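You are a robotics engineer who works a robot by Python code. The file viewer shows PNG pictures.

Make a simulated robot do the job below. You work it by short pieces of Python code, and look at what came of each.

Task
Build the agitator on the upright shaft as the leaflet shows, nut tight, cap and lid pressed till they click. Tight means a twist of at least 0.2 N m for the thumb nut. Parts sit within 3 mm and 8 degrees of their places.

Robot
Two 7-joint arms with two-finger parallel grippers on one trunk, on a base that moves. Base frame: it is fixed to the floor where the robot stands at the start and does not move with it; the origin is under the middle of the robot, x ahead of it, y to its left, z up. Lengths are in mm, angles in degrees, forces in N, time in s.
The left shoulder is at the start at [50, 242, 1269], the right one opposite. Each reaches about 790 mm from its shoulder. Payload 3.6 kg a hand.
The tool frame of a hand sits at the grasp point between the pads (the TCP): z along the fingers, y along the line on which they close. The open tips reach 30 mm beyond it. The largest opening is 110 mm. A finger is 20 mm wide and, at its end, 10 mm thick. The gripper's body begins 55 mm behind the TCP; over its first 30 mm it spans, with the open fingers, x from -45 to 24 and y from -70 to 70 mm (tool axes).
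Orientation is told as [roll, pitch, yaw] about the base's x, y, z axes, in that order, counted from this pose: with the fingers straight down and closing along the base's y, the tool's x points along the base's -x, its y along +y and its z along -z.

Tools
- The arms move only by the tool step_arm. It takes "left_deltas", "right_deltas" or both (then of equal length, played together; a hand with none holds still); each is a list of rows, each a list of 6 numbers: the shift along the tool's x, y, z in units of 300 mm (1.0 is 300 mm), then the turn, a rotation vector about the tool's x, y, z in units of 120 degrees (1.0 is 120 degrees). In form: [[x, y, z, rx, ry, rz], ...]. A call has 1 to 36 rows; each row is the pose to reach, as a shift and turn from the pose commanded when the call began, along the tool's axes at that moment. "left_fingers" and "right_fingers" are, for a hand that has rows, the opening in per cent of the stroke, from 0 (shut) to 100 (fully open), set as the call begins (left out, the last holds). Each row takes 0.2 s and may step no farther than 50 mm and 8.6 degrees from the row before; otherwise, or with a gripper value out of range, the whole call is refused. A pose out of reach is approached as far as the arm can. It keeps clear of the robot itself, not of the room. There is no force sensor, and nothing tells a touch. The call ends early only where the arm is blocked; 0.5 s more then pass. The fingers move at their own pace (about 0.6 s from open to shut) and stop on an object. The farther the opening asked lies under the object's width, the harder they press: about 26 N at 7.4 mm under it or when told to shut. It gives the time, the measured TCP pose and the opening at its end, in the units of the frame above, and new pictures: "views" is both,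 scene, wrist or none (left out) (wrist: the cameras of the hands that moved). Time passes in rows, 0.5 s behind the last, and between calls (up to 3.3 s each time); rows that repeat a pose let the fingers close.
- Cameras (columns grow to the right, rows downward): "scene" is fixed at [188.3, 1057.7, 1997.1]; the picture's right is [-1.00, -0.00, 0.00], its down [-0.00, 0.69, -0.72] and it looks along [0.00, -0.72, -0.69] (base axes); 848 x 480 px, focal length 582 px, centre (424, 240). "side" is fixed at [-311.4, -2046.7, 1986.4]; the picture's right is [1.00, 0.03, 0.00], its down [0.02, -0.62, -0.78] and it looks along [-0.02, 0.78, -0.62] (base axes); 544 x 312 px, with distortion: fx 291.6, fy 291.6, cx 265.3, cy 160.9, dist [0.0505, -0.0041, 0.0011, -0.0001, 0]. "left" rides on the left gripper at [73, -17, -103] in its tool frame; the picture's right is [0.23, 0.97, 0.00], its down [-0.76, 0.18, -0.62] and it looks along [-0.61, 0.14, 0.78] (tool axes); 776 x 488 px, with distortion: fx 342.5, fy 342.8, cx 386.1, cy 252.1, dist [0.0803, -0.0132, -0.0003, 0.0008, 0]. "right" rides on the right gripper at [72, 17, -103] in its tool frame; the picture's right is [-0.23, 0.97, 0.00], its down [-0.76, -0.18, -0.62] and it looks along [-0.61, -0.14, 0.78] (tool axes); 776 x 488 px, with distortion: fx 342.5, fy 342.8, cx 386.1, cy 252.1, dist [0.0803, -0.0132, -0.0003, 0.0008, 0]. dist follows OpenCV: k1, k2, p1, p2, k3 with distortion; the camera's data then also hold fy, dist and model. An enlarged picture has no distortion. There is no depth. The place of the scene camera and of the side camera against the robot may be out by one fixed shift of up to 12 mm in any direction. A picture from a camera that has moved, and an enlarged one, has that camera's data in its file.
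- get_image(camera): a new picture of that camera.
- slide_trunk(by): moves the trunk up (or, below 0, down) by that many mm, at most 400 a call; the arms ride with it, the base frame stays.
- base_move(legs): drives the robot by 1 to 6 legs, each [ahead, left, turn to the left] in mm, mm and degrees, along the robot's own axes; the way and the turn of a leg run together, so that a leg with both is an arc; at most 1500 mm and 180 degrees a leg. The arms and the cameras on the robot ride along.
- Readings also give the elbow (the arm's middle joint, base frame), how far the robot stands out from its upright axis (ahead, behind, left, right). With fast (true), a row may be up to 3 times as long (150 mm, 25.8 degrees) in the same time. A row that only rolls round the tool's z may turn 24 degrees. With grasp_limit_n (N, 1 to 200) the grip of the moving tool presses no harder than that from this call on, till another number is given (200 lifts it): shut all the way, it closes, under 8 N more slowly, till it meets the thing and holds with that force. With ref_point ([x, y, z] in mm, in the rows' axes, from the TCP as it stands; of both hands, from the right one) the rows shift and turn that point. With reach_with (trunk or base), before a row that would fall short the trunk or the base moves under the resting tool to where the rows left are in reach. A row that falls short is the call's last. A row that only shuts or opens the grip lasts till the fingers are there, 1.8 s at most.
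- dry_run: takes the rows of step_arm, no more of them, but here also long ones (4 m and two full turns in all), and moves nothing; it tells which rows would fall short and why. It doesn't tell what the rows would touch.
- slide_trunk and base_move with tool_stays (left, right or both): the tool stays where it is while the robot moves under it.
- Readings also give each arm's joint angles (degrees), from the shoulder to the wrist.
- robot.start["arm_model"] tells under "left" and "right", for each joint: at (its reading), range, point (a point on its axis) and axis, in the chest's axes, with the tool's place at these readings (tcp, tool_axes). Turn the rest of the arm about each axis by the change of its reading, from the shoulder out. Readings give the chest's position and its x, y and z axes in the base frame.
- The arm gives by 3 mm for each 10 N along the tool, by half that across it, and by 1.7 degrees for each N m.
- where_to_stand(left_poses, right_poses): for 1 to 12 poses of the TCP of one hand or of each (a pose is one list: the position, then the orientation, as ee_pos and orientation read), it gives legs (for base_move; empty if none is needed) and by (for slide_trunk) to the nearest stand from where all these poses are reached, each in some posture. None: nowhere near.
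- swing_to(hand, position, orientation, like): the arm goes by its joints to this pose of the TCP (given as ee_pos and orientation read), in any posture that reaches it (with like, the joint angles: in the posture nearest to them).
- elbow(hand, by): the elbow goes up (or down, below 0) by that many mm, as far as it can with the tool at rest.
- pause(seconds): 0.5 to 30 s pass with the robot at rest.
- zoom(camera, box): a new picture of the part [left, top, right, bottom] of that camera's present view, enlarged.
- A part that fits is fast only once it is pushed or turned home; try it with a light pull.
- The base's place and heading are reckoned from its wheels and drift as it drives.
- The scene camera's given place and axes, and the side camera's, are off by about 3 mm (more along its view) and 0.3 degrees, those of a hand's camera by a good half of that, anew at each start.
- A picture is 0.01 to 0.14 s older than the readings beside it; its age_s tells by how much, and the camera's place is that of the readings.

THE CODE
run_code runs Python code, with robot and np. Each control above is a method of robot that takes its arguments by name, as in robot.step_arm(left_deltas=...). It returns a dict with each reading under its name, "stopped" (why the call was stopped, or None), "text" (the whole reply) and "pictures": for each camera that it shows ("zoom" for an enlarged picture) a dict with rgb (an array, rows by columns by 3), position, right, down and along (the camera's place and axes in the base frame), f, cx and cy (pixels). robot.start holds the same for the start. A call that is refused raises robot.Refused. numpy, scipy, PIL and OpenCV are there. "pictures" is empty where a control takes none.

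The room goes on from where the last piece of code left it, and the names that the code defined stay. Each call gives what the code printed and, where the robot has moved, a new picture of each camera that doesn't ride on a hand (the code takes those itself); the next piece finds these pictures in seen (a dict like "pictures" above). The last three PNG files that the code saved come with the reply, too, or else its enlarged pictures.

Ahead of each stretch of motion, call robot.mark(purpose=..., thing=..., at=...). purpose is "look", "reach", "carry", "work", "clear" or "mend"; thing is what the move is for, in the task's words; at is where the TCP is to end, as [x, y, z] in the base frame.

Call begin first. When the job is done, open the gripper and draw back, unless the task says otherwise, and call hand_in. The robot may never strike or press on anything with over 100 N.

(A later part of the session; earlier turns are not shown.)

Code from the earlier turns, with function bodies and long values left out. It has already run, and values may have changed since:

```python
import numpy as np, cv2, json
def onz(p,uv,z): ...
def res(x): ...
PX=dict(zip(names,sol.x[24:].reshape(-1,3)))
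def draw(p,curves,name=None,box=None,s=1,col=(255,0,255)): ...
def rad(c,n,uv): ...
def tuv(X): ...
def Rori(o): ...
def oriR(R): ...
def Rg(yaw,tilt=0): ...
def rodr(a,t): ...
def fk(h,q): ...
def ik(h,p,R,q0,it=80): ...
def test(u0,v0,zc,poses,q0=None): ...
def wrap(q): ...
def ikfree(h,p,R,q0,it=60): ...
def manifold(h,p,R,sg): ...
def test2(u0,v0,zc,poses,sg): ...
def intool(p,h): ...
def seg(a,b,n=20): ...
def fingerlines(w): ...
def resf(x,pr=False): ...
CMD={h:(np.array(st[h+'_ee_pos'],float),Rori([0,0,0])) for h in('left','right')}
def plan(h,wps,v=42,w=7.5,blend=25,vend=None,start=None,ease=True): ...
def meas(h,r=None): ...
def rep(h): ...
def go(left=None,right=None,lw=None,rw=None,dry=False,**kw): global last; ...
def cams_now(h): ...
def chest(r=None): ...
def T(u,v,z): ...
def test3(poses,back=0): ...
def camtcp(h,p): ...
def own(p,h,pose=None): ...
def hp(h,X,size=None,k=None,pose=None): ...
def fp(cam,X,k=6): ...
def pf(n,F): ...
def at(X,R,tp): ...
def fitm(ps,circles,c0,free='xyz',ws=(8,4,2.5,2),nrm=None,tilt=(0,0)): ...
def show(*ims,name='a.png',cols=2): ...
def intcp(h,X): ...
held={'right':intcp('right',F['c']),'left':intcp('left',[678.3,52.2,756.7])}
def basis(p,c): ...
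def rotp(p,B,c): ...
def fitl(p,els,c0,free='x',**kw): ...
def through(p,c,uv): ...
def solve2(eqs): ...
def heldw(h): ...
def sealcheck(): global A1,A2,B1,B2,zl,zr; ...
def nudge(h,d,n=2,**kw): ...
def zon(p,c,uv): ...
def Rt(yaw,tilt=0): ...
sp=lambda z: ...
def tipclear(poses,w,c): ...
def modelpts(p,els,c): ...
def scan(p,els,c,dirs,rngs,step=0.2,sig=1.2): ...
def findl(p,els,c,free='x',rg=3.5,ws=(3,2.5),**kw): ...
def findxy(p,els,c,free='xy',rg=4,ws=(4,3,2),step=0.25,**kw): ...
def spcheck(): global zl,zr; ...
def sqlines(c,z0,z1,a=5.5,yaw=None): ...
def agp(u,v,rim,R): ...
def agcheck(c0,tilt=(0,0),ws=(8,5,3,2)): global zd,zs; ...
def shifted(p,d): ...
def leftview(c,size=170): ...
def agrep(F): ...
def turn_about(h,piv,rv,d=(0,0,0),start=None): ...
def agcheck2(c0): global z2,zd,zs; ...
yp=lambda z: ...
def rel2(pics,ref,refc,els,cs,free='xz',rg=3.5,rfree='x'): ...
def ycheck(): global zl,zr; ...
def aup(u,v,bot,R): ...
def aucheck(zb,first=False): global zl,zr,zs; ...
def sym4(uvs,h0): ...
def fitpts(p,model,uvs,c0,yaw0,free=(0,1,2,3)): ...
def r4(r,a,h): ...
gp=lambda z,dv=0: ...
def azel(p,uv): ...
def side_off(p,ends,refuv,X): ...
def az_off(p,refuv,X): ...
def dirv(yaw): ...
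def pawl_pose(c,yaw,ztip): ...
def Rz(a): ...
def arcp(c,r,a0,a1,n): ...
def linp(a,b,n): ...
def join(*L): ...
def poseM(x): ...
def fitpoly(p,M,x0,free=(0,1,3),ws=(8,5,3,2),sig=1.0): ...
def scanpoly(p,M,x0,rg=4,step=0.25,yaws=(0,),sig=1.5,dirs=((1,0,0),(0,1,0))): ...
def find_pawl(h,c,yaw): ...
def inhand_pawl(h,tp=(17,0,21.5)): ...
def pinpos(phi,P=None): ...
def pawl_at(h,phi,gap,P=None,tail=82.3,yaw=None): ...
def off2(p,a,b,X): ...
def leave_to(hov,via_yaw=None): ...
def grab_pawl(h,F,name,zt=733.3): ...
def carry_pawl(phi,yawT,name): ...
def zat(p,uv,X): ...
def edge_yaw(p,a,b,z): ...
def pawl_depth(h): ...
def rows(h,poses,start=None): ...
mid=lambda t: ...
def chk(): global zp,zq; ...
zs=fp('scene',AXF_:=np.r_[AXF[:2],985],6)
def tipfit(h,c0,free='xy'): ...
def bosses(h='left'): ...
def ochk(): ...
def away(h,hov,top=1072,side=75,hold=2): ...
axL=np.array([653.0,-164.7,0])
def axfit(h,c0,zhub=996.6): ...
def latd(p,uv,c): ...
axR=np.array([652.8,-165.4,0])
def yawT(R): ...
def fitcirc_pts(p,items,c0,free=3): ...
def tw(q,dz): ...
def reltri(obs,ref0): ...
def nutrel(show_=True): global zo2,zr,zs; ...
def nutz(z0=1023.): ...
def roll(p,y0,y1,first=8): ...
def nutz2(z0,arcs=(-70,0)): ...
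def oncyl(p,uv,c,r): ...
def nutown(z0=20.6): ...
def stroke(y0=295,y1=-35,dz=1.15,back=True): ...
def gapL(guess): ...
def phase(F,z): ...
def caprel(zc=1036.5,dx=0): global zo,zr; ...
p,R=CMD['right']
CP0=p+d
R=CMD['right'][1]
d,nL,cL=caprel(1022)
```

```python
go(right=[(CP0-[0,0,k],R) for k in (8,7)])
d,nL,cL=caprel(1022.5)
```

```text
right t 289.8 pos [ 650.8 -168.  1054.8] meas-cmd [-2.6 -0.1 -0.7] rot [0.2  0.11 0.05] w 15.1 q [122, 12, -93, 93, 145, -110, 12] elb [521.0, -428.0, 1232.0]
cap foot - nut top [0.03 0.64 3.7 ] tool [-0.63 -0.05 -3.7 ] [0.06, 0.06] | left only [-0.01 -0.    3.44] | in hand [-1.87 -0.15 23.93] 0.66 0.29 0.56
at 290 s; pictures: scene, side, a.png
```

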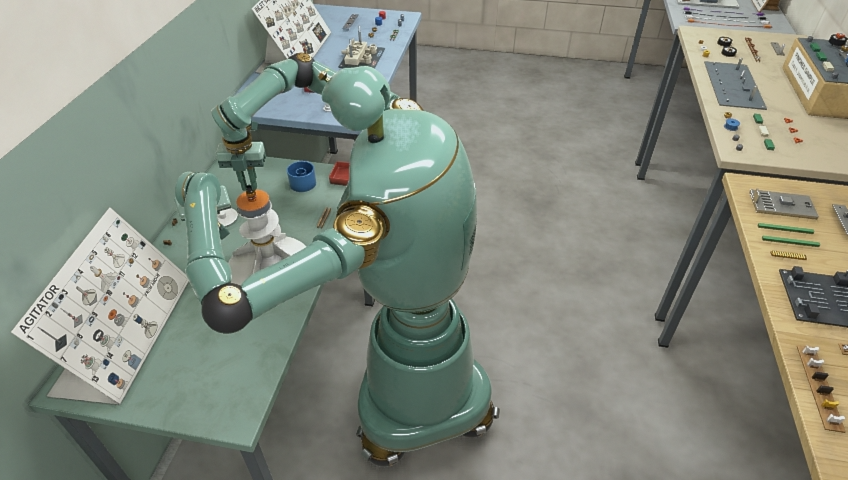

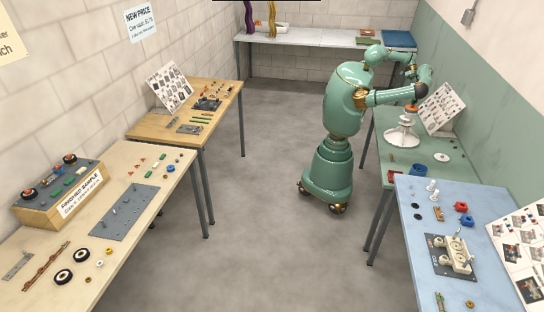

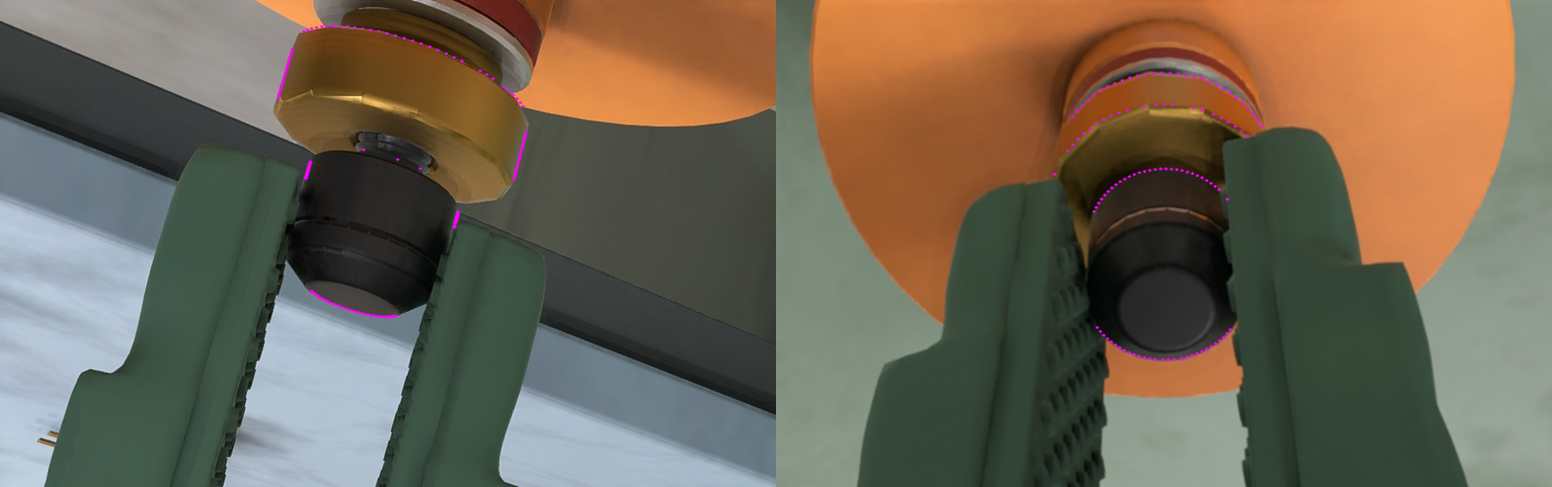

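```python
cup=PX['cup']+[-3,-3.5,0]; a,Ra=CMD['right']
hovR=(np.r_[cup[:2],780+33+14],Rt(15))
a1=CP0-[0,0,9.5]
go(right=[(a1,Ra)])
plR=[(a1,Ra)]+plan('right',[(a*[1,1,0]+[0,0,1080],Rt(98)),(T(6,-80,1080),Rt(82)),(T(34,-330,930),Rt(32)),(hovR[0]+[0,0,35],Rt(17)),hovR],blend=12,vend=6,w=8.3)
d=robot.dry_run(right_deltas=rows('right',plR+[(hovR[0]-[0,0,30],hovR[1]),(hovR[0]-[0,0,60],hovR[1])]))['text']; print(d,len(plR)); print([(tuv(p).round().tolist(),round(yawT(R))) for p,R in plR])
if 'every row' in d:
    robot.mark(purpose='reach',thing='blue cup',at=hovR[0].tolist()); go(right=plR,rw=110); held.pop('right')
    zr=hp('right',cup-[0,0,15],130); zo=hp('left',axL+[0,0,1015],60); zs=fp('scene',PX['cup'],6)
    show(zr['rgb'],zo['rgb'],zs['rgb'],fp('side',PX['cup'],6)['rgb'])
```

```text
right t 290.2 pos [ 650.8 -168.  1054.8] meas-cmd [-2.6 -0.1  1.8] rot [0.2  0.01 0.05] w 15.1 q [122, 12, -93, 93, 145, -110, 12] elb [521.0, -428.0, 1232.0]
every row is in reach 18
[([0.0, -7.0, 1053.0], 103), ([0.0, -7.0, 1069.0], 100), ([2.0, -27.0, 1080.0], 94), ([5.0, -64.0, 1080.0], 86), ([8.0, -100.0, 1068.0], 78), ([12.0, -134.0, 1047.0], 71), ([16.0, -169.0, 1027.0], 64), ([20.0, -204.0, 1006.0], 57), ([24.0, -238.0, 985.0], 50), ([28.0, -273.0, 964.0], 43), ([31.0, -307.0, 944.0], 37), ([35.0, -341.0, 922.0], 30), ([37.0, -373.0, 897.0], 25), ([39.0, -403.0, 874.0], 20), ([40.0, -419.0, 857.0], 17), ([40.0, -419.0, 842.0], 16), ([40.0, -419.0, 833.0], 15), ([40.0, -419.0, 827.0], 15)]
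right t 294.9 pos [ 614.7 -579.3  828.2] meas-cmd [-1.6  1.1  1.2] rot [0.09 0.11 0.45] w 109.9 q [106, 64, -115, 92, 114, -81, 35] elb [346.0, -628.0, 1124.0]
at 295 s; pictures: scene, side, a.png
```

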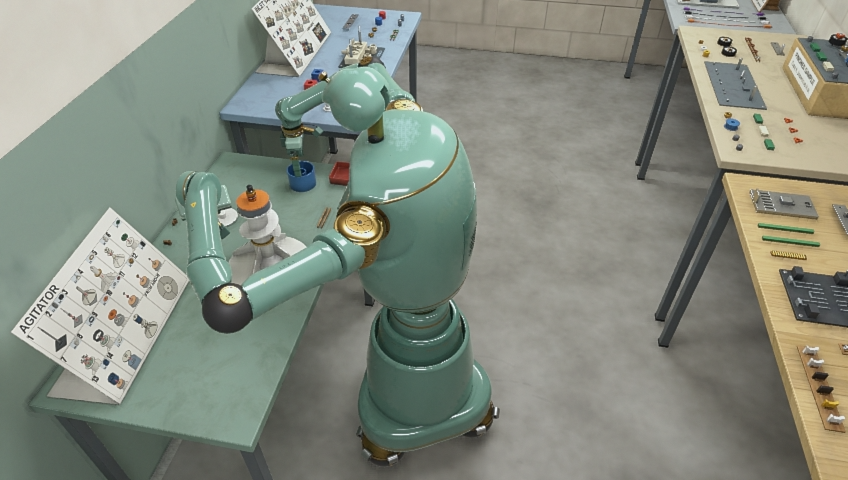

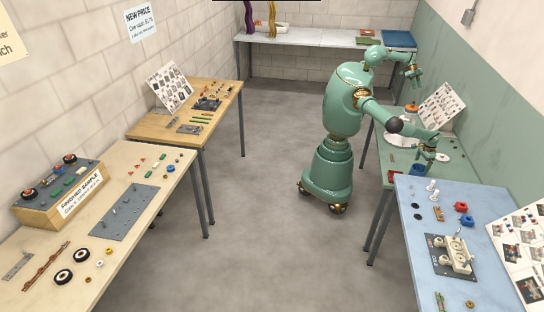

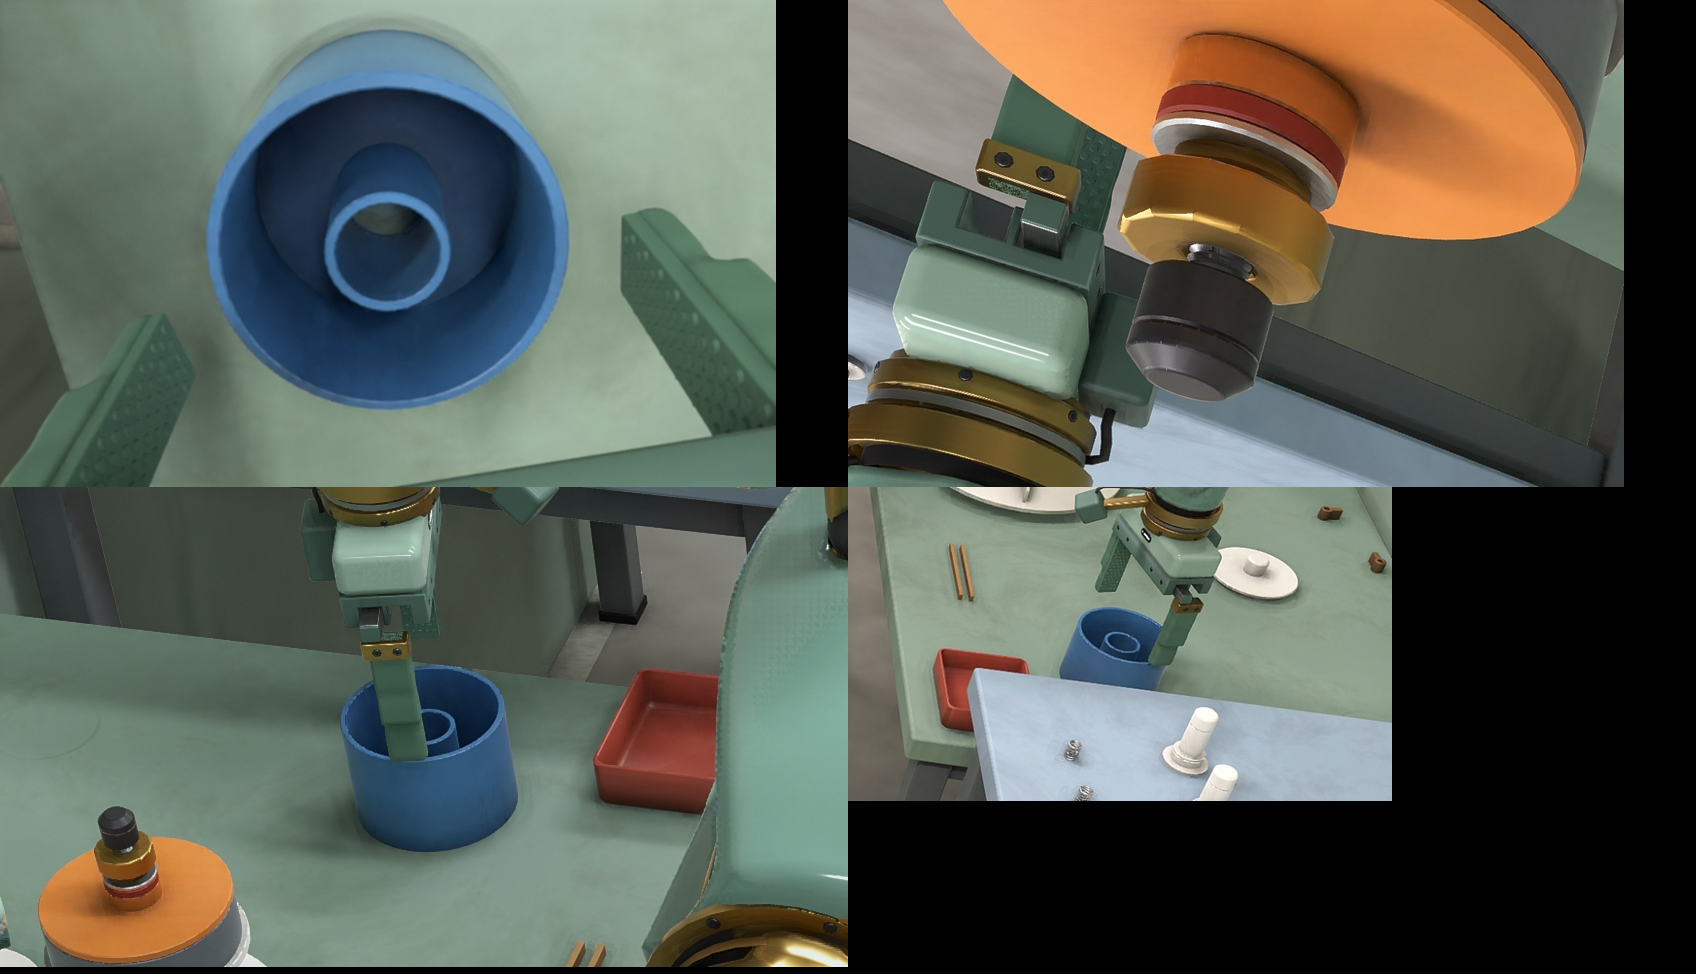

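```python
P=np.array([onz(zr,uv,782) for uv in [(208,240),(569,238),(388,70),(390,409)]]); c0=P.mean(0); print(c0,np.linalg.norm(P-c0,axis=1))
F=findxy(zr,[dict(r=46,dz=-0.3,arcs=[(80,280)]),dict(r=43,dz=-0.3,arcs=[(-70,70)],fr=1),dict(r=46,dz=-64,arcs=[(-40,40)],fz=1),dict(r=46,side=(-55,-10)),dict(r=17,dz=-10,arcs=[(100,260)],fr=1,fz=1),dict(r=14.5,dz=-10,arcs=[(-70,70)],fr=1)],c0,'xyz',rg=2,step=0.25,ws=(8,5,3,2)); pf('cup',F)
c1=onz(zs,(423,714-487),782)
Fs=findl(zs,[dict(r=46,dz=-0.3,arcs=[(70,170),(215,290)],fr=1),dict(r=46,dz=-64,arcs=[(-70,70)],fz=1),dict(r=46,side=(-55,-10),fr=1)],c1,'xz',rg=3,ws=(8,5,3,2)); pf('cup scene',Fs)
show(draw(zr,F['curves']),draw(zs,Fs['curves']))
```

```text
[ 610.71 -579.64  782.  ] [46.55 46.33 42.75 51.48]
cup c [ 613.27 -580.53  781.3 ] tilt [0. 0.] r,dz [[46.0, -0.3], [41.98, -0.3], [46.0, -60.31], [46.0, 0.0], [18.75, -14.25], [15.66, -10.0]] med 0.34 inl 259 / 289
cup scene c [ 618.91 -576.43  783.29] tilt [0. 0.] r,dz [[43.63, -0.3], [46.0, -66.29], [46.77, 0.0]] med 0.25 inl 218 / 225
at 295 s; pictures: a.png
```

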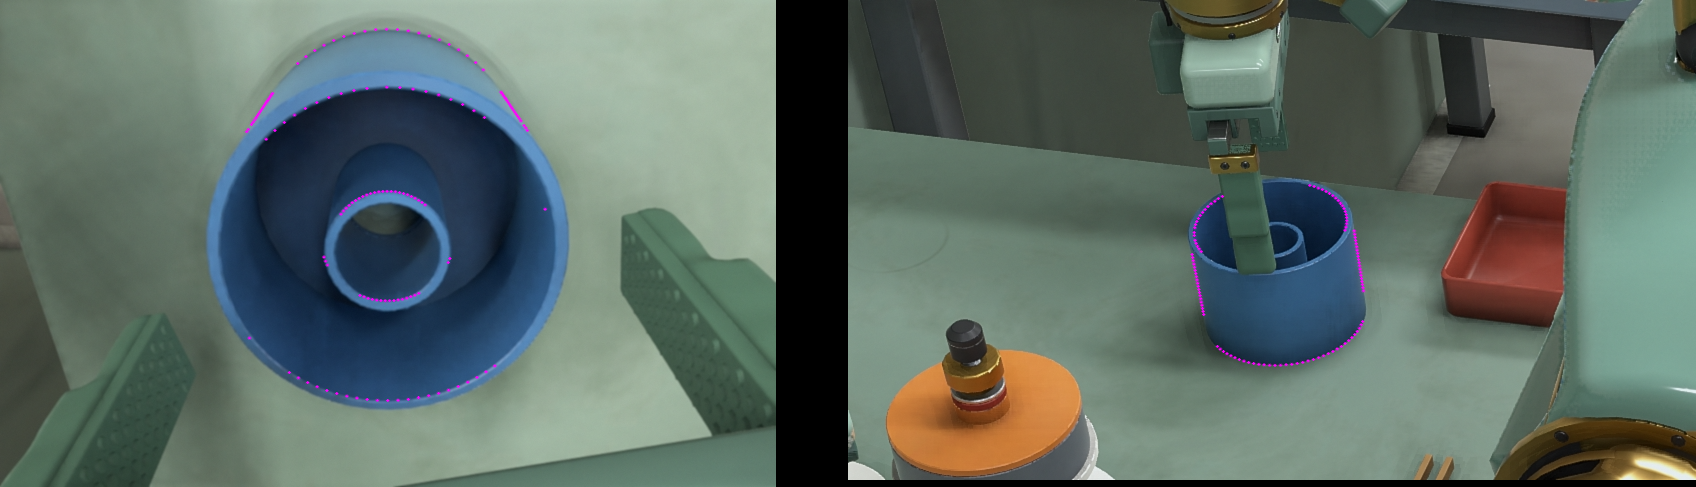

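```python
c,e=fitcirc_pts(zr,[(uv,47,0) for uv in [(208,240),(569,238),(388,70),(390,409)]],np.array([615,-580,782.]),3); print(c,e)
F=fitm(zr,[dict(r=47,dz=-0.3,arcs=[(80,280)]),dict(r=43.7,dz=-0.2,arcs=[(-70,70)],fr=1),dict(r=47,dz=-65,arcs=[(-40,40)],fz=1),dict(r=47,side=(-55,-20))],c,'xyz',ws=(3,2.5,2)); pf('cup',F)
CUP=F['c'].copy()
for nm,uv in [('tube l',(325,252)),('tube r',(450,250)),('tube in l',(334,253)),('tube in r',(441,251))]: print(nm,latd(zr,uv,CUP))
zt=zat(zr,(388,251),CUP); print('tube top',zt)
show(draw(zr,F['curves']))
```

```text
[ 614.89 -580.36  782.26] [-0.03 -0.03  0.04  0.03]
cup c [ 614.74 -580.67  782.81] tilt [0. 0.] r,dz [[47.0, -0.3], [43.66, -0.2], [47.0, -65.94], [47.0, 0.0]] med 0.24 inl 275 / 283
tube l (np.float64(-16.851079532574815), np.float64(779.580426256097))
tube r (np.float64(17.143605063134302), np.float64(779.0519099730085))
tube in l (np.float64(-14.470285754925419), np.float64(777.928284080122))
tube in r (np.float64(14.764961173164277), np.float64(777.2888349318854))
tube top 770.3287158664434
at 295 s; pictures: a.png
```

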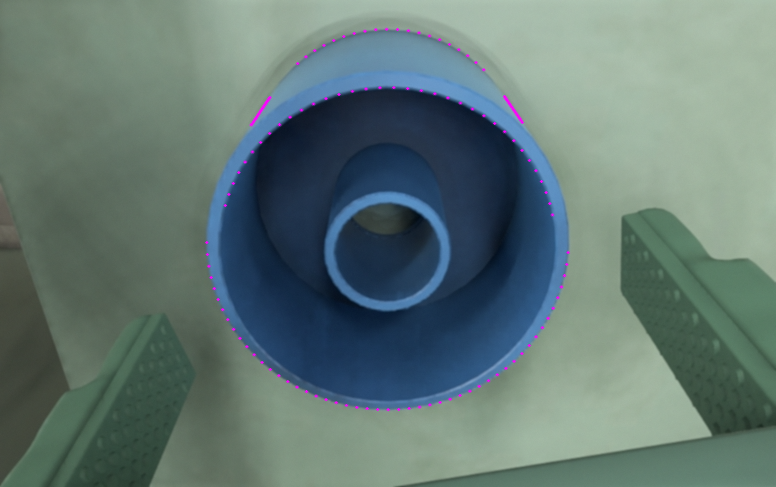

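```python
R=CMD['right'][1]; gR=at(CUP,R,[-1,0,-9])
robot.mark(purpose='reach',thing='blue cup',at=gR[0].tolist())
go(right=plan('right',[(gR[0]+[0,0,40],R),gR],v=16,vend=4,blend=3))
CUPM=[dict(r=47,dz=-0.3,arcs=[(-60,60),(135,225)]),dict(r=43.66,dz=-0.2,arcs=[(-60,60)]),dict(r=47,dz=-65.9,arcs=[(-35,35)])]
zr=hp('right',CUP-[0,0,5],130); F=findxy(zr,CUPM,CUP,'xyz',rg=2,step=0.25,ws=(4,3,2)); t=intcp('right',F['c']); print(t,F['med']); ims=[draw(zr,F['curves'])]
if abs(t[0]+1)<2.5 and abs(t[1])<2.5:
    go(right=[CMD['right']],rw=0)
    zr=hp('right',CUP-[0,0,5],130); F=findxy(zr,CUPM,F['c'],'xyz',rg=2,step=0.25,ws=(4,3,2)); held['right']=intcp('right',F['c']); print(held,F['med']); ims.append(draw(zr,F['curves']))
show(*ims)
```

```text
right t 296.4 pos [ 612.3 -581.4  775.9] meas-cmd [-1.4 -0.7  2.1] rot [ 0.1   0.01 -0.15] w 109.9 q [98, 62, -115, 88, 109, -73, 32] elb [360.0, -624.0, 1103.0]
[-0.2   0.59 -9.01] 0.27
right t 297.5 pos [ 612.7 -581.4  775.6] meas-cmd [-1.  -0.7  1.8] rot [ 0.19  0.12 -0.05] w 93.1 q [98, 61, -115, 88, 110, -73, 32] elb [363.0, -625.0, 1104.0]
{'right': array([-0.04, -0.04, -9.94])} 0.28
at 298 s; pictures: scene, side, a.png
```

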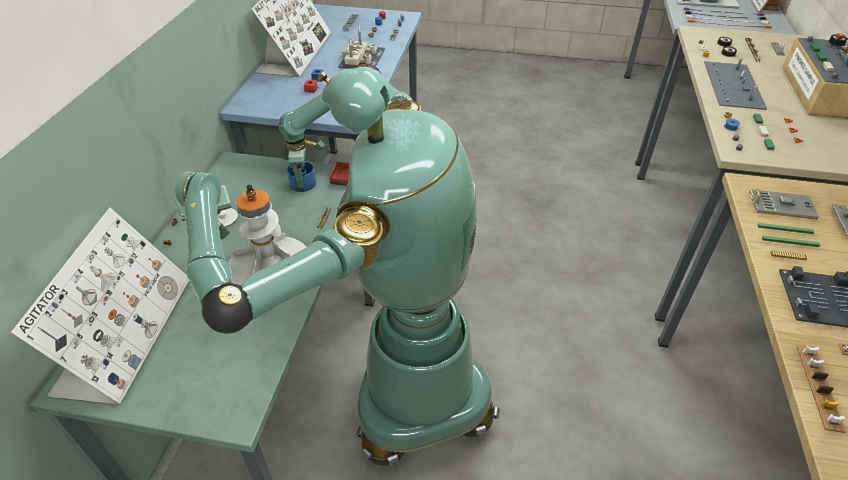

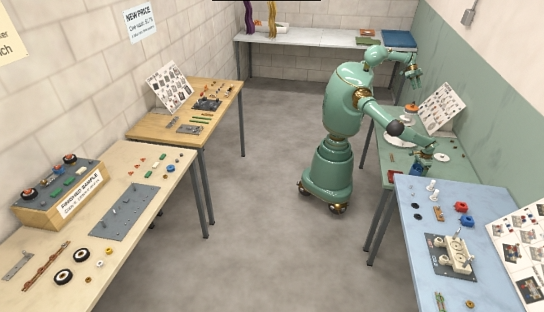

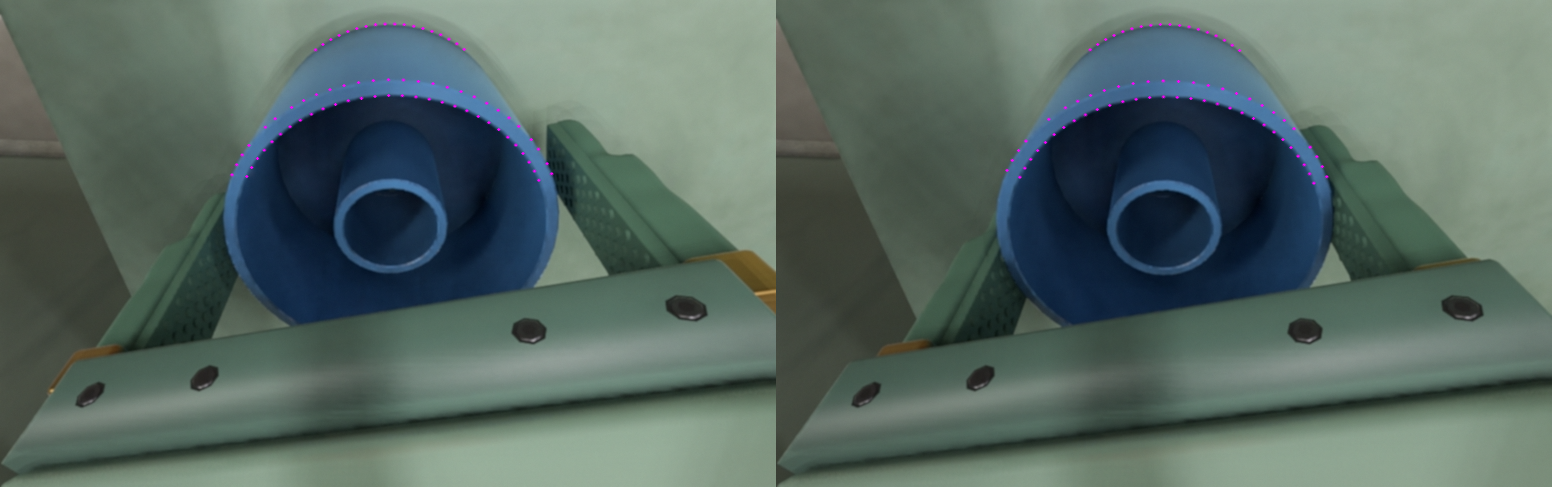

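```python
held['right']=np.array([-0.2,0,-9.5]); b,Rb=CMD['right']
tgR=(np.array([652.6,-166.6,1078.0])-Rb@np.array([0.85,0,0]),Rb)
plR=plan('right',[(b+[0,0,45],Rb),(T(22,-240,1010),Rb),(T(3,-100,1102),Rb),(tgR[0]*[1,1,0]+[0,0,1102],Rb),tgR],blend=9,vend=4)
d=robot.dry_run(right_deltas=rows('right',plR+[(tgR[0]-[0,0,38],Rb)]))['text']; print(d); print([tuv(p).round().tolist() for p,R in plR])
if 'every row' in d:
    robot.mark(purpose='carry',thing='blue cup',at=tgR[0].tolist()); go(right=plR)
    zr=hp('right',heldw('right')-[0,0,40],150); F=findxy(zr,CUPM,heldw('right'),'xyz',rg=2,step=0.25,ws=(4,3,2)); print(intcp('right',F['c']),F['med'])
    zo=hp('left',axL+[0,0,1015],130); zs=fp('scene',AXF_+[0,0,45],6); zn=hp('right',axR+[0,0,985]+Rb@np.array([32,0,0]),62)
    show(draw(zr,F['curves']),zo['rgb'],zs['rgb'],zn['rgb'])
```

```text
every row is in reach
[[37.0, -420.0, 790.0], [37.0, -417.0, 821.0], [35.0, -390.0, 851.0], [32.0, -362.0, 880.0], [30.0, -335.0, 909.0], [28.0, -307.0, 939.0], [25.0, -280.0, 968.0], [23.0, -252.0, 997.0], [19.0, -222.0, 1022.0], [15.0, -188.0, 1044.0], [10.0, -155.0, 1066.0], [6.0, -121.0, 1088.0], [3.0, -85.0, 1102.0], [1.0, -45.0, 1102.0], [1.0, -20.0, 1102.0], [0.0, -6.0, 1098.0], [0.0, -6.0, 1088.0], [0.0, -6.0, 1082.0], [0.0, -6.0, 1078.0]]
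right t 301.6 pos [ 651.  -166.8 1079.2] meas-cmd [-2.4 -0.3  1.2] rot [ 0.08  0.21 -0.15] w 93.1 q [136, 10, -106, 90, 154, -99, 88] elb [494.0, -410.0, 1294.0]
[-0.15  0.01 -9.6 ] 0.36
at 302 s; pictures: scene, side, a.png
```

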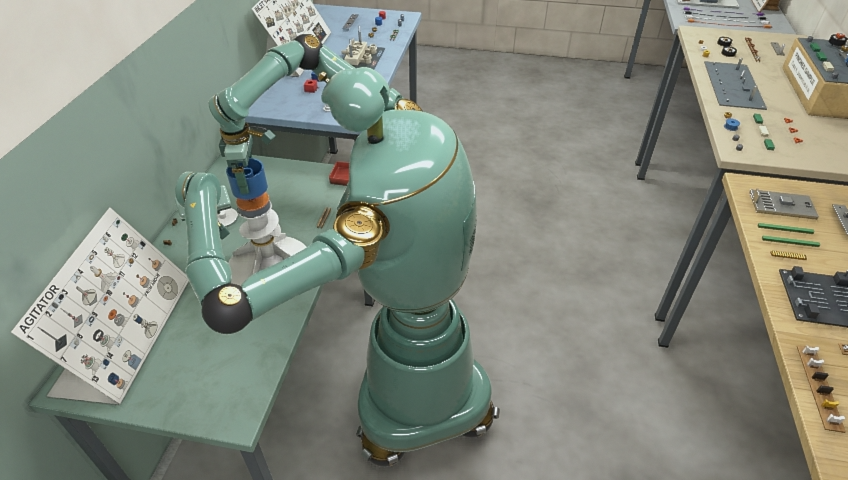

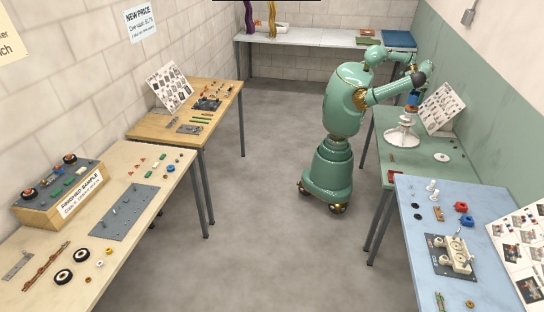

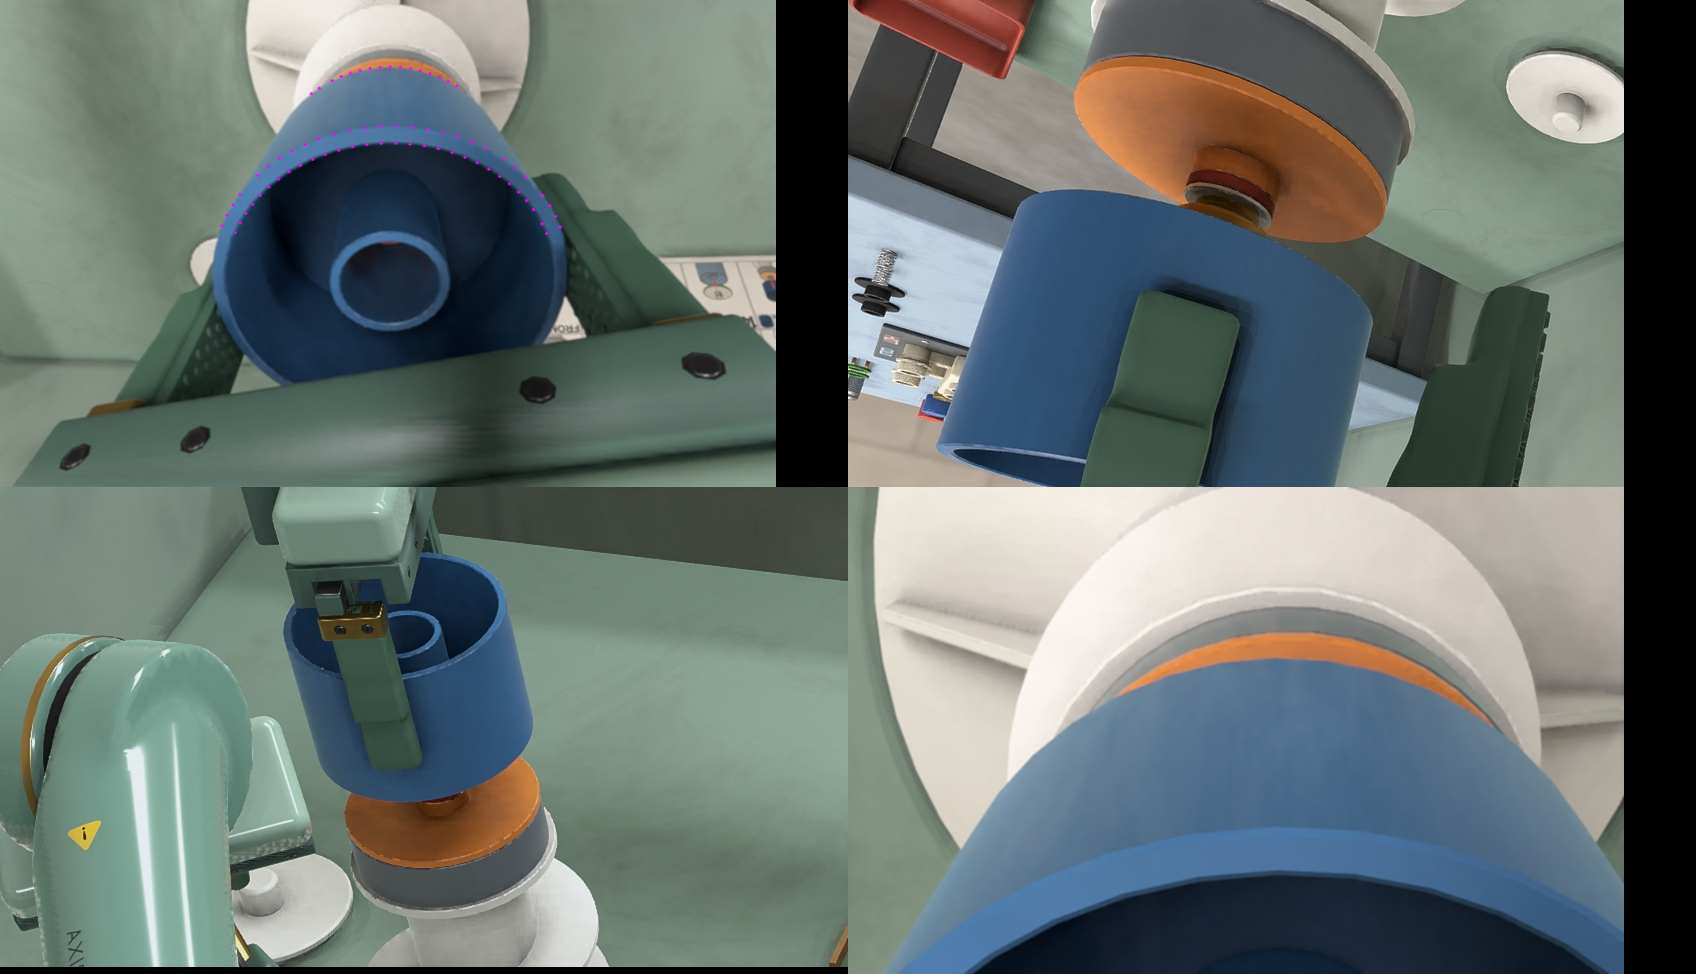

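```python
def cuprel(zb=1026.):
    zo=hp('left',axL+[0,0,1015],130)
    A=findl(zo,[dict(r=42.9,dz=-3,arcs=[(-75,75)]),dict(r=42.9,side=(-20,-6)),dict(r=42.9,dz=-25.3,arcs=[(-60,60)])],np.array([652.2,-164.7,991]),'xz',rg=2); pf('cover',A)
    B=findl(zo,[dict(r=47,arcs=[(-70,70)]),dict(r=47,side=(4,55))],np.array([652.2,-164.7,zb]),'xz',rg=3.5); pf('cup',B)
    print('left: cup-cover',B['c']-A['c'])
    zn=hp('right',axR+[0,0,985]+CMD['right'][1]@np.array([32,0,0]),70)
    hb=heldw('right')-[0,0,65.9]
    C=findxy(zn,[dict(r=47,arcs=[(-40,40)])],hb,'xy',rg=1.5,step=0.2,ws=(4,3,2))
    zd=hb[2]-(B['c'][2]-A['c'][2])
    D=findxy(zn,[dict(r=43,dz=-3,arcs=[(-35,35)]),dict(r=43,dz=-25.3,arcs=[(-45,45)])],np.r_[hb[:2],zd],'xy',rg=3,step=0.2,ws=(4,3,2)); print('own: cup-cover',C['c']-D['c'],C['med'],D['med'],'cup in hand',intcp('right',C['c']))
    show(draw(zo,A['curves']+B['curves']),draw(zn,C['curves']+D['curves'])); return A,B,C,D
A,B,C,D=cuprel()
```

```text
cover c [ 652.07 -164.7   990.  ] tilt [0. 0.] r,dz [[42.9, -3.0], [42.9, 0.0], [42.9, -25.3]] med 0.23 inl 152 / 161
cup c [ 652.48 -164.69 1027.51] tilt [0. 0.] r,dz [[47.0, 0.0], [47.0, 0.0]] med 0.48 inl 93 / 108
left: cup-cover [ 0.41  0.02 37.51]
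own: cup-cover [ 0.36 -1.87 37.51] 0.25 0.5 cup in hand [-0.36 -0.1  56.4 ]
at 302 s; pictures: a.png
```

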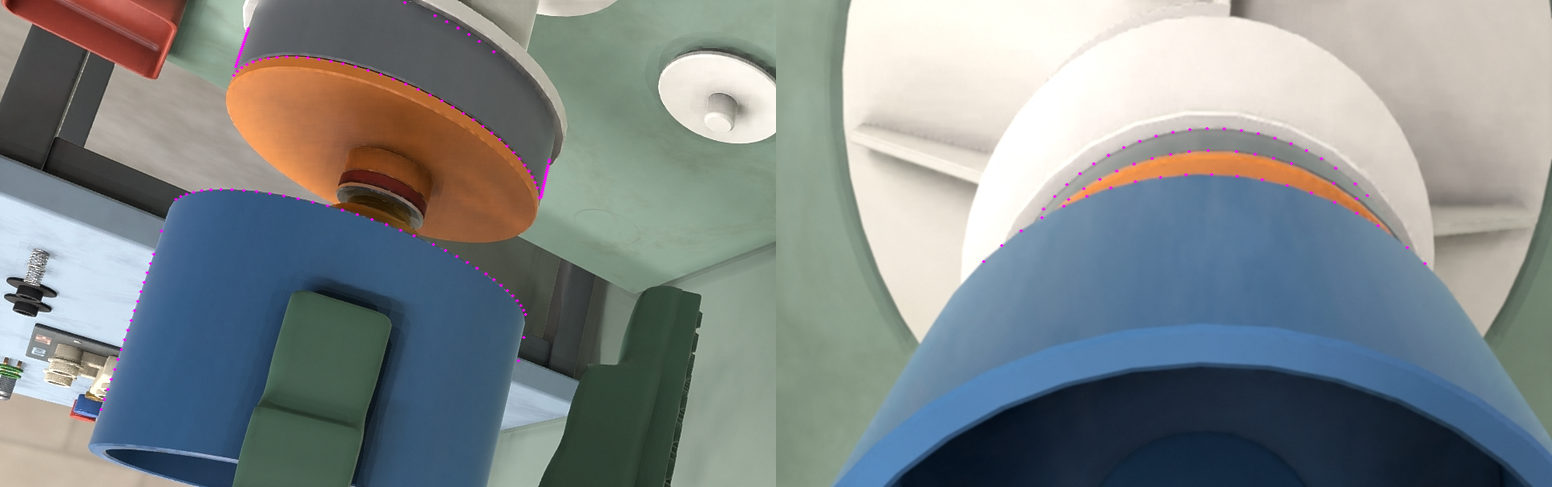

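```python
p,R=CMD['right']; d=np.array([-0.5,1.7,0])
robot.mark(purpose='carry',thing='blue cup',at=(p+d-[0,0,37]).tolist())
go(right=[(p+d*f-[0,0,k],R) for f,k in ((0.6,1.5),(1,4.5),(1,9),(1,15),(1,22),(1,28.5),(1,33),(1,35.7),(1,37))])
def cuprel2():
    zo=hp('left',axL+[0,0,1005],130)
    A=findl(zo,[dict(r=42.9,side=(-22,-14)),dict(r=42.9,dz=-25.3,arcs=[(-60,60)])],np.array([652.1,-164.7,990]),'xz',rg=1.5); pf('ring',A)
    B=findl(zo,[dict(r=47,arcs=[(-70,70)]),dict(r=47,side=(4,55))],np.array([652.2,-164.7,990]),'xz',rg=3.5); pf('cup',B)
    print('left: cup-cover',B['c']-A['c'])
    zn=hp('right',axR+[0,0,985]+CMD['right'][1]@np.array([32,0,0]),70)
    show(draw(zo,A['curves']+B['curves']),zn['rgb'],fp('scene',AXF_+[0,0,25],6)['rgb'],hp('right',axR+[0,0,1030],60)['rgb'])
cuprel2()
```

```text
right t 303.5 pos [ 650.4 -164.3 1044. ] meas-cmd [-2.5  0.5  3. ] rot [-0.01  0.1  -0.15] w 93.1 q [133, 10, -108, 93, 149, -93, 88] elb [503.0, -412.0, 1279.0]
ring c [ 652.2  -164.7   988.73] tilt [0. 0.] r,dz [[42.9, 0.0], [42.9, -25.3]] med 0.44 inl 108 / 111
cup c [ 651.91 -164.71  991.02] tilt [0. 0.] r,dz [[47.0, 0.0], [47.0, 0.0]] med 0.47 inl 125 / 148
left: cup-cover [-0.29 -0.01  2.29]
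at 304 s; pictures: scene, side, a.png
```

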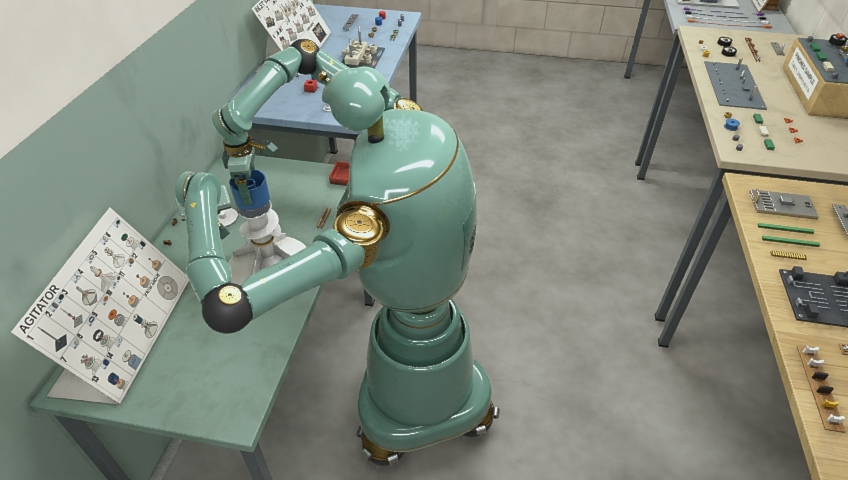

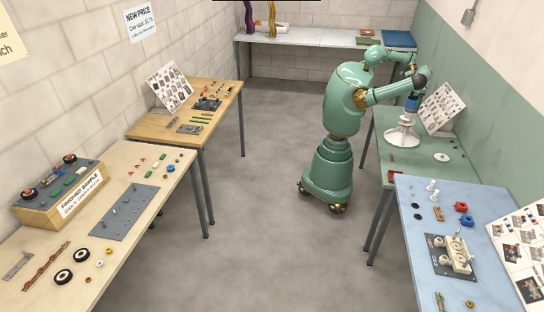

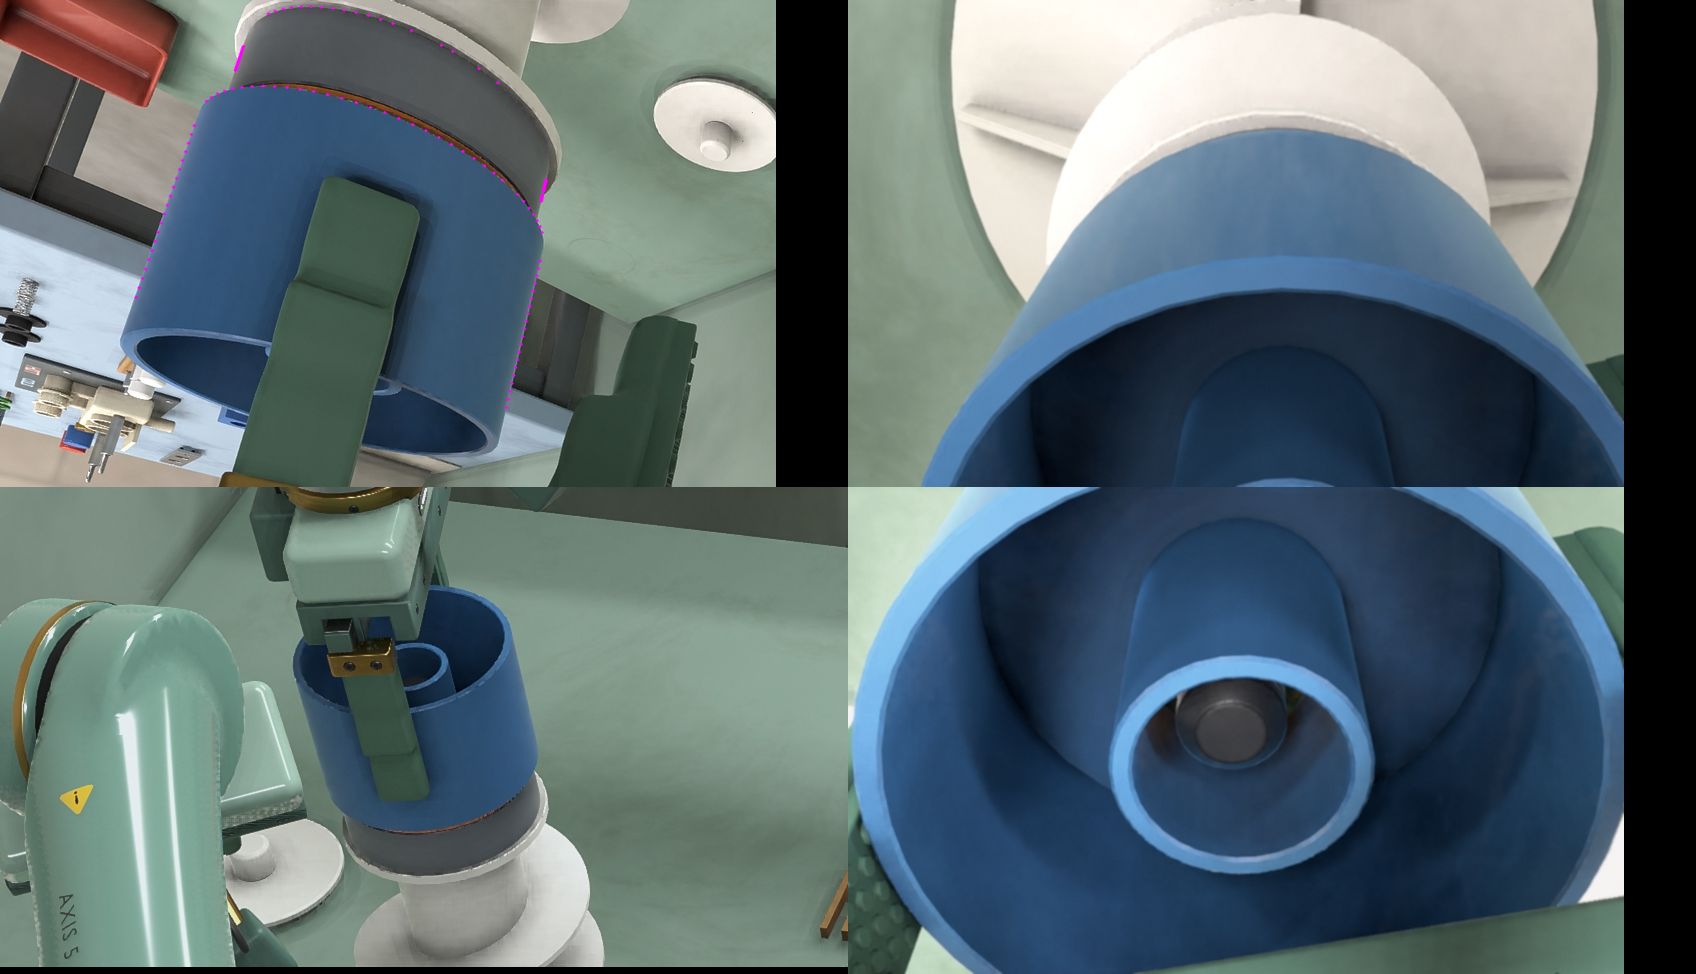

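```python
def tubecap():
    z=hp('right',axR+[0,0,1033],45); hb=heldw('right')
    Tt=findxy(z,[dict(r=18,fr=1),dict(r=15.3,dz=-0.2,fr=1)],hb-[0,0,12],'xy',rg=1.5,step=0.2,ws=(5,3,2)); pf('tube',Tt)
    Cc=findxy(z,[dict(r=4.8),dict(r=8,dz=-3.2,arcs=[(100,260)])],np.r_[hb[:2],hb[2]-65.9+44.5],'xy',rg=4,step=0.2,ws=(4,3,2)); pf('cap',Cc)
    print('cap-tube',Cc['c']-Tt['c']); return draw(z,Tt['curves']+Cc['curves'])
show(tubecap())
```

```text
tube c [ 654.54 -165.   1038.5 ] tilt [0. 0.] r,dz [[17.8, 0.0], [14.73, -0.2]] med 0.31 inl 331 / 351
cap c [ 654.43 -166.43 1029.1 ] tilt [0. 0.] r,dz [[4.8, 0.0], [8.0, -3.2]] med 0.41 inl 172 / 194
cap-tube [-0.12 -1.43 -9.4 ]
at 304 s; pictures: a.png
```

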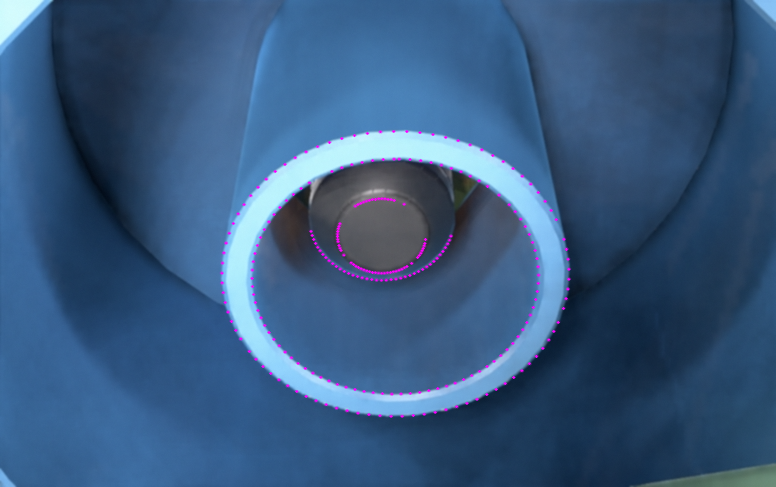

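```python
p,R=CMD['right']; d=np.array([0.1,-1.25,0])
go(right=[(p+d*0.8-[0,0,0.4],R),(p+d-[0,0,1.3],R),(p+d-[0,0,2.0],R)])
im=tubecap(); cuprel2()
lid=PX['lid']
zl=hp('left',lid+[0.8,-5,-10],130); zs=fp('scene',lid-[0,0,8],6); zd=fp('side',lid-[0,0,8],6)
show(im,hp('left',axL+[0,0,1005],130)['rgb'],zl['rgb'],zd['rgb'])
```

```text
right t 304.4 pos [ 651.  -166.9 1041.4] meas-cmd [-2.  -0.8  2.4] rot [ 0.09  0.11 -0.05] w 93.1 q [132, 10, -108, 94, 148, -93, 88] elb [506.0, -412.0, 1280.0]
tube c [ 654.66 -166.24 1036.5 ] tilt [0. 0.] r,dz [[17.81, 0.0], [14.73, -0.2]] med 0.32 inl 336 / 352
cap c [ 649.86 -168.4  1027.1 ] tilt [0. 0.] r,dz [[4.8, 0.0], [8.0, -3.2]] med 0.63 inl 62 / 77
cap-tube [-4.8  -2.16 -9.4 ]
ring c [ 652.07 -164.7   989.07] tilt [0. 0.] r,dz [[42.9, 0.0], [42.9, -25.3]] med 0.28 inl 114 / 115
cup c [ 651.9  -164.71  988.31] tilt [0. 0.] r,dz [[47.0, 0.0], [47.0, 0.0]] med 0.5 inl 118 / 144
left: cup-cover [-0.17 -0.01 -0.75]
at 304 s; pictures: scene, side, a.png
```

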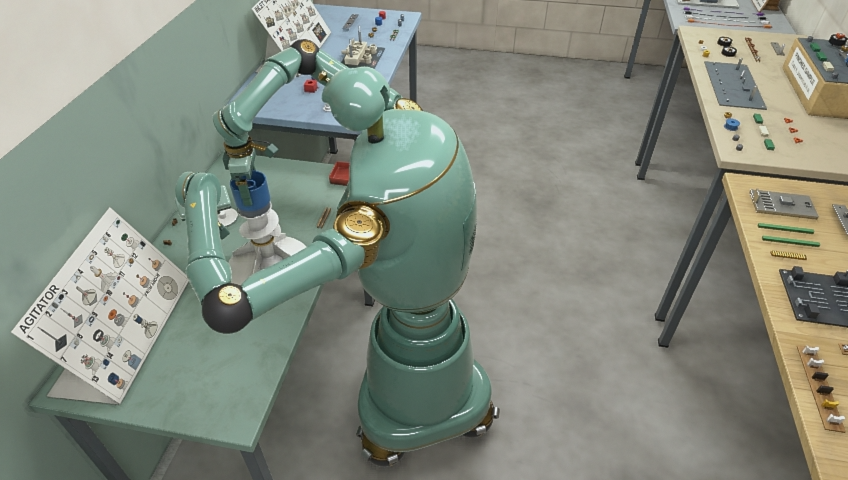

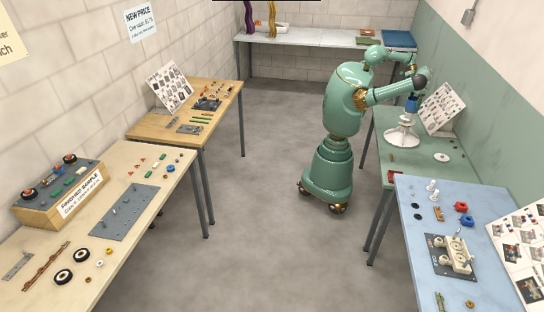

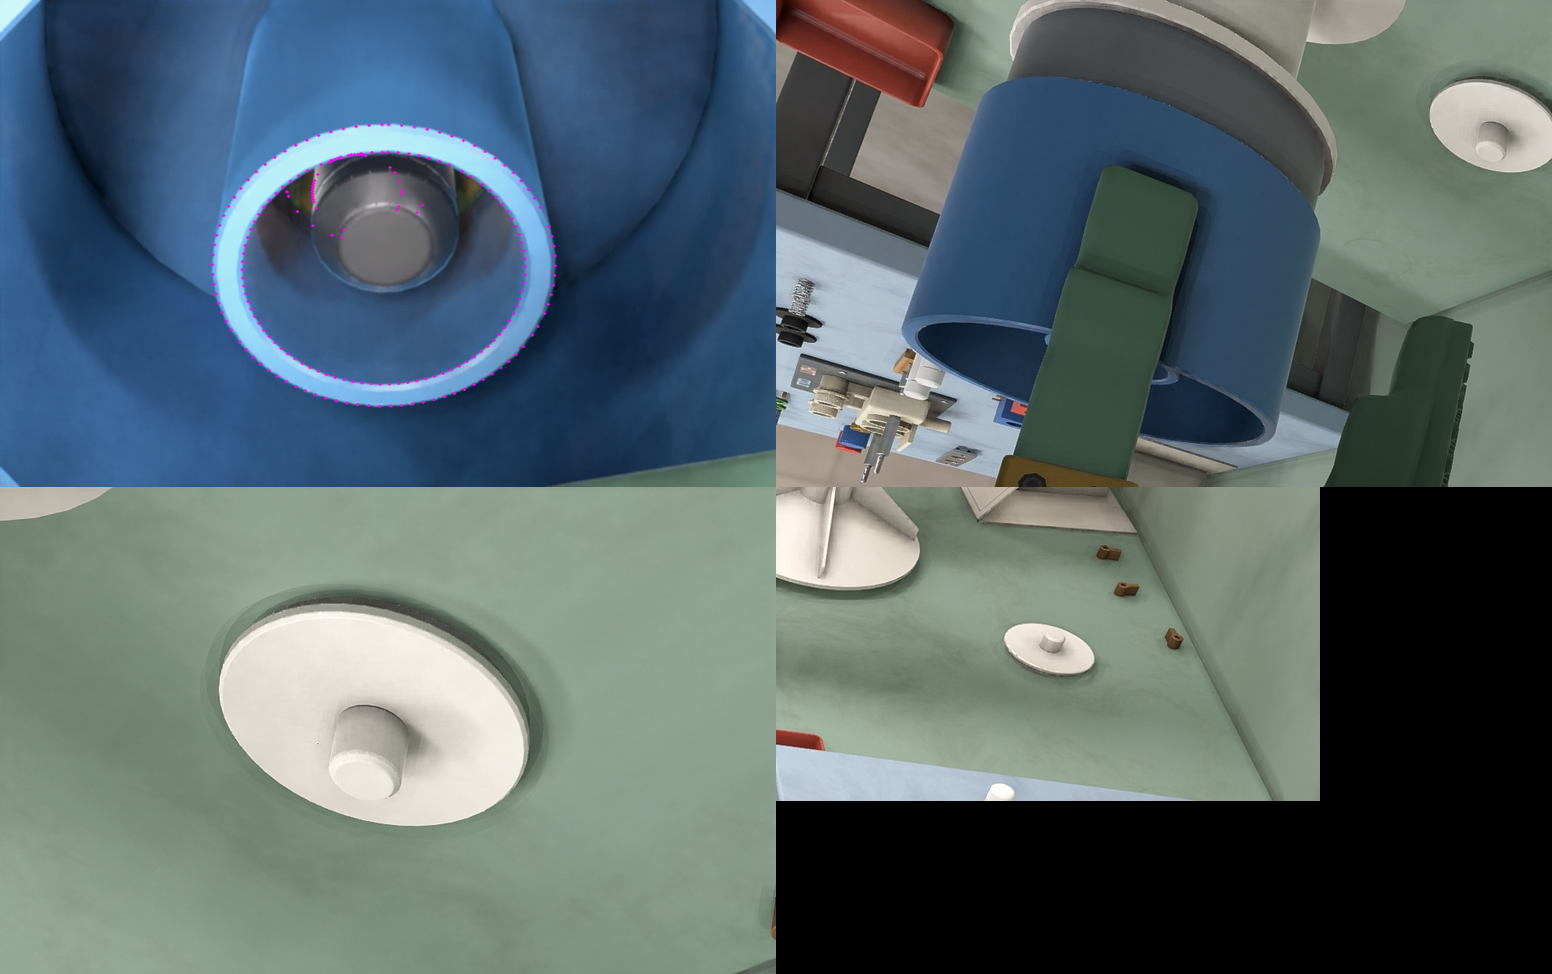

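```python
z0=hp('left',axL+[0,0,985]+np.array([0,40,0]),45)
p,R=CMD['right']
go(right=[(p-[0,0,1.3],R),(p-[0,0,2.5],R)])
z1=hp('left',axL+[0,0,985]+np.array([0,40,0]),45); cuprel2()
show(z0['rgb'],z1['rgb'],hp('right',axR+[0,0,1033],45)['rgb'])
```

```text
right t 305.0 pos [ 651.6 -165.8 1040.1] meas-cmd [-1.4  0.3  3.6] rot [ 0.2   0.02 -0.05] w 93.1 q [132, 10, -108, 94, 148, -93, 88] elb [506.0, -410.0, 1276.0]
ring c [ 652.32 -164.69  988.61] tilt [0. 0.] r,dz [[42.9, 0.0], [42.9, -25.3]] med 0.28 inl 112 / 113
cup c [ 652.19 -164.7   987.16] tilt [0. 0.] r,dz [[47.0, 0.0], [47.0, 0.0]] med 0.52 inl 112 / 146
left: cup-cover [-0.12 -0.01 -1.45]
at 305 s; pictures: scene, side, a.png
```

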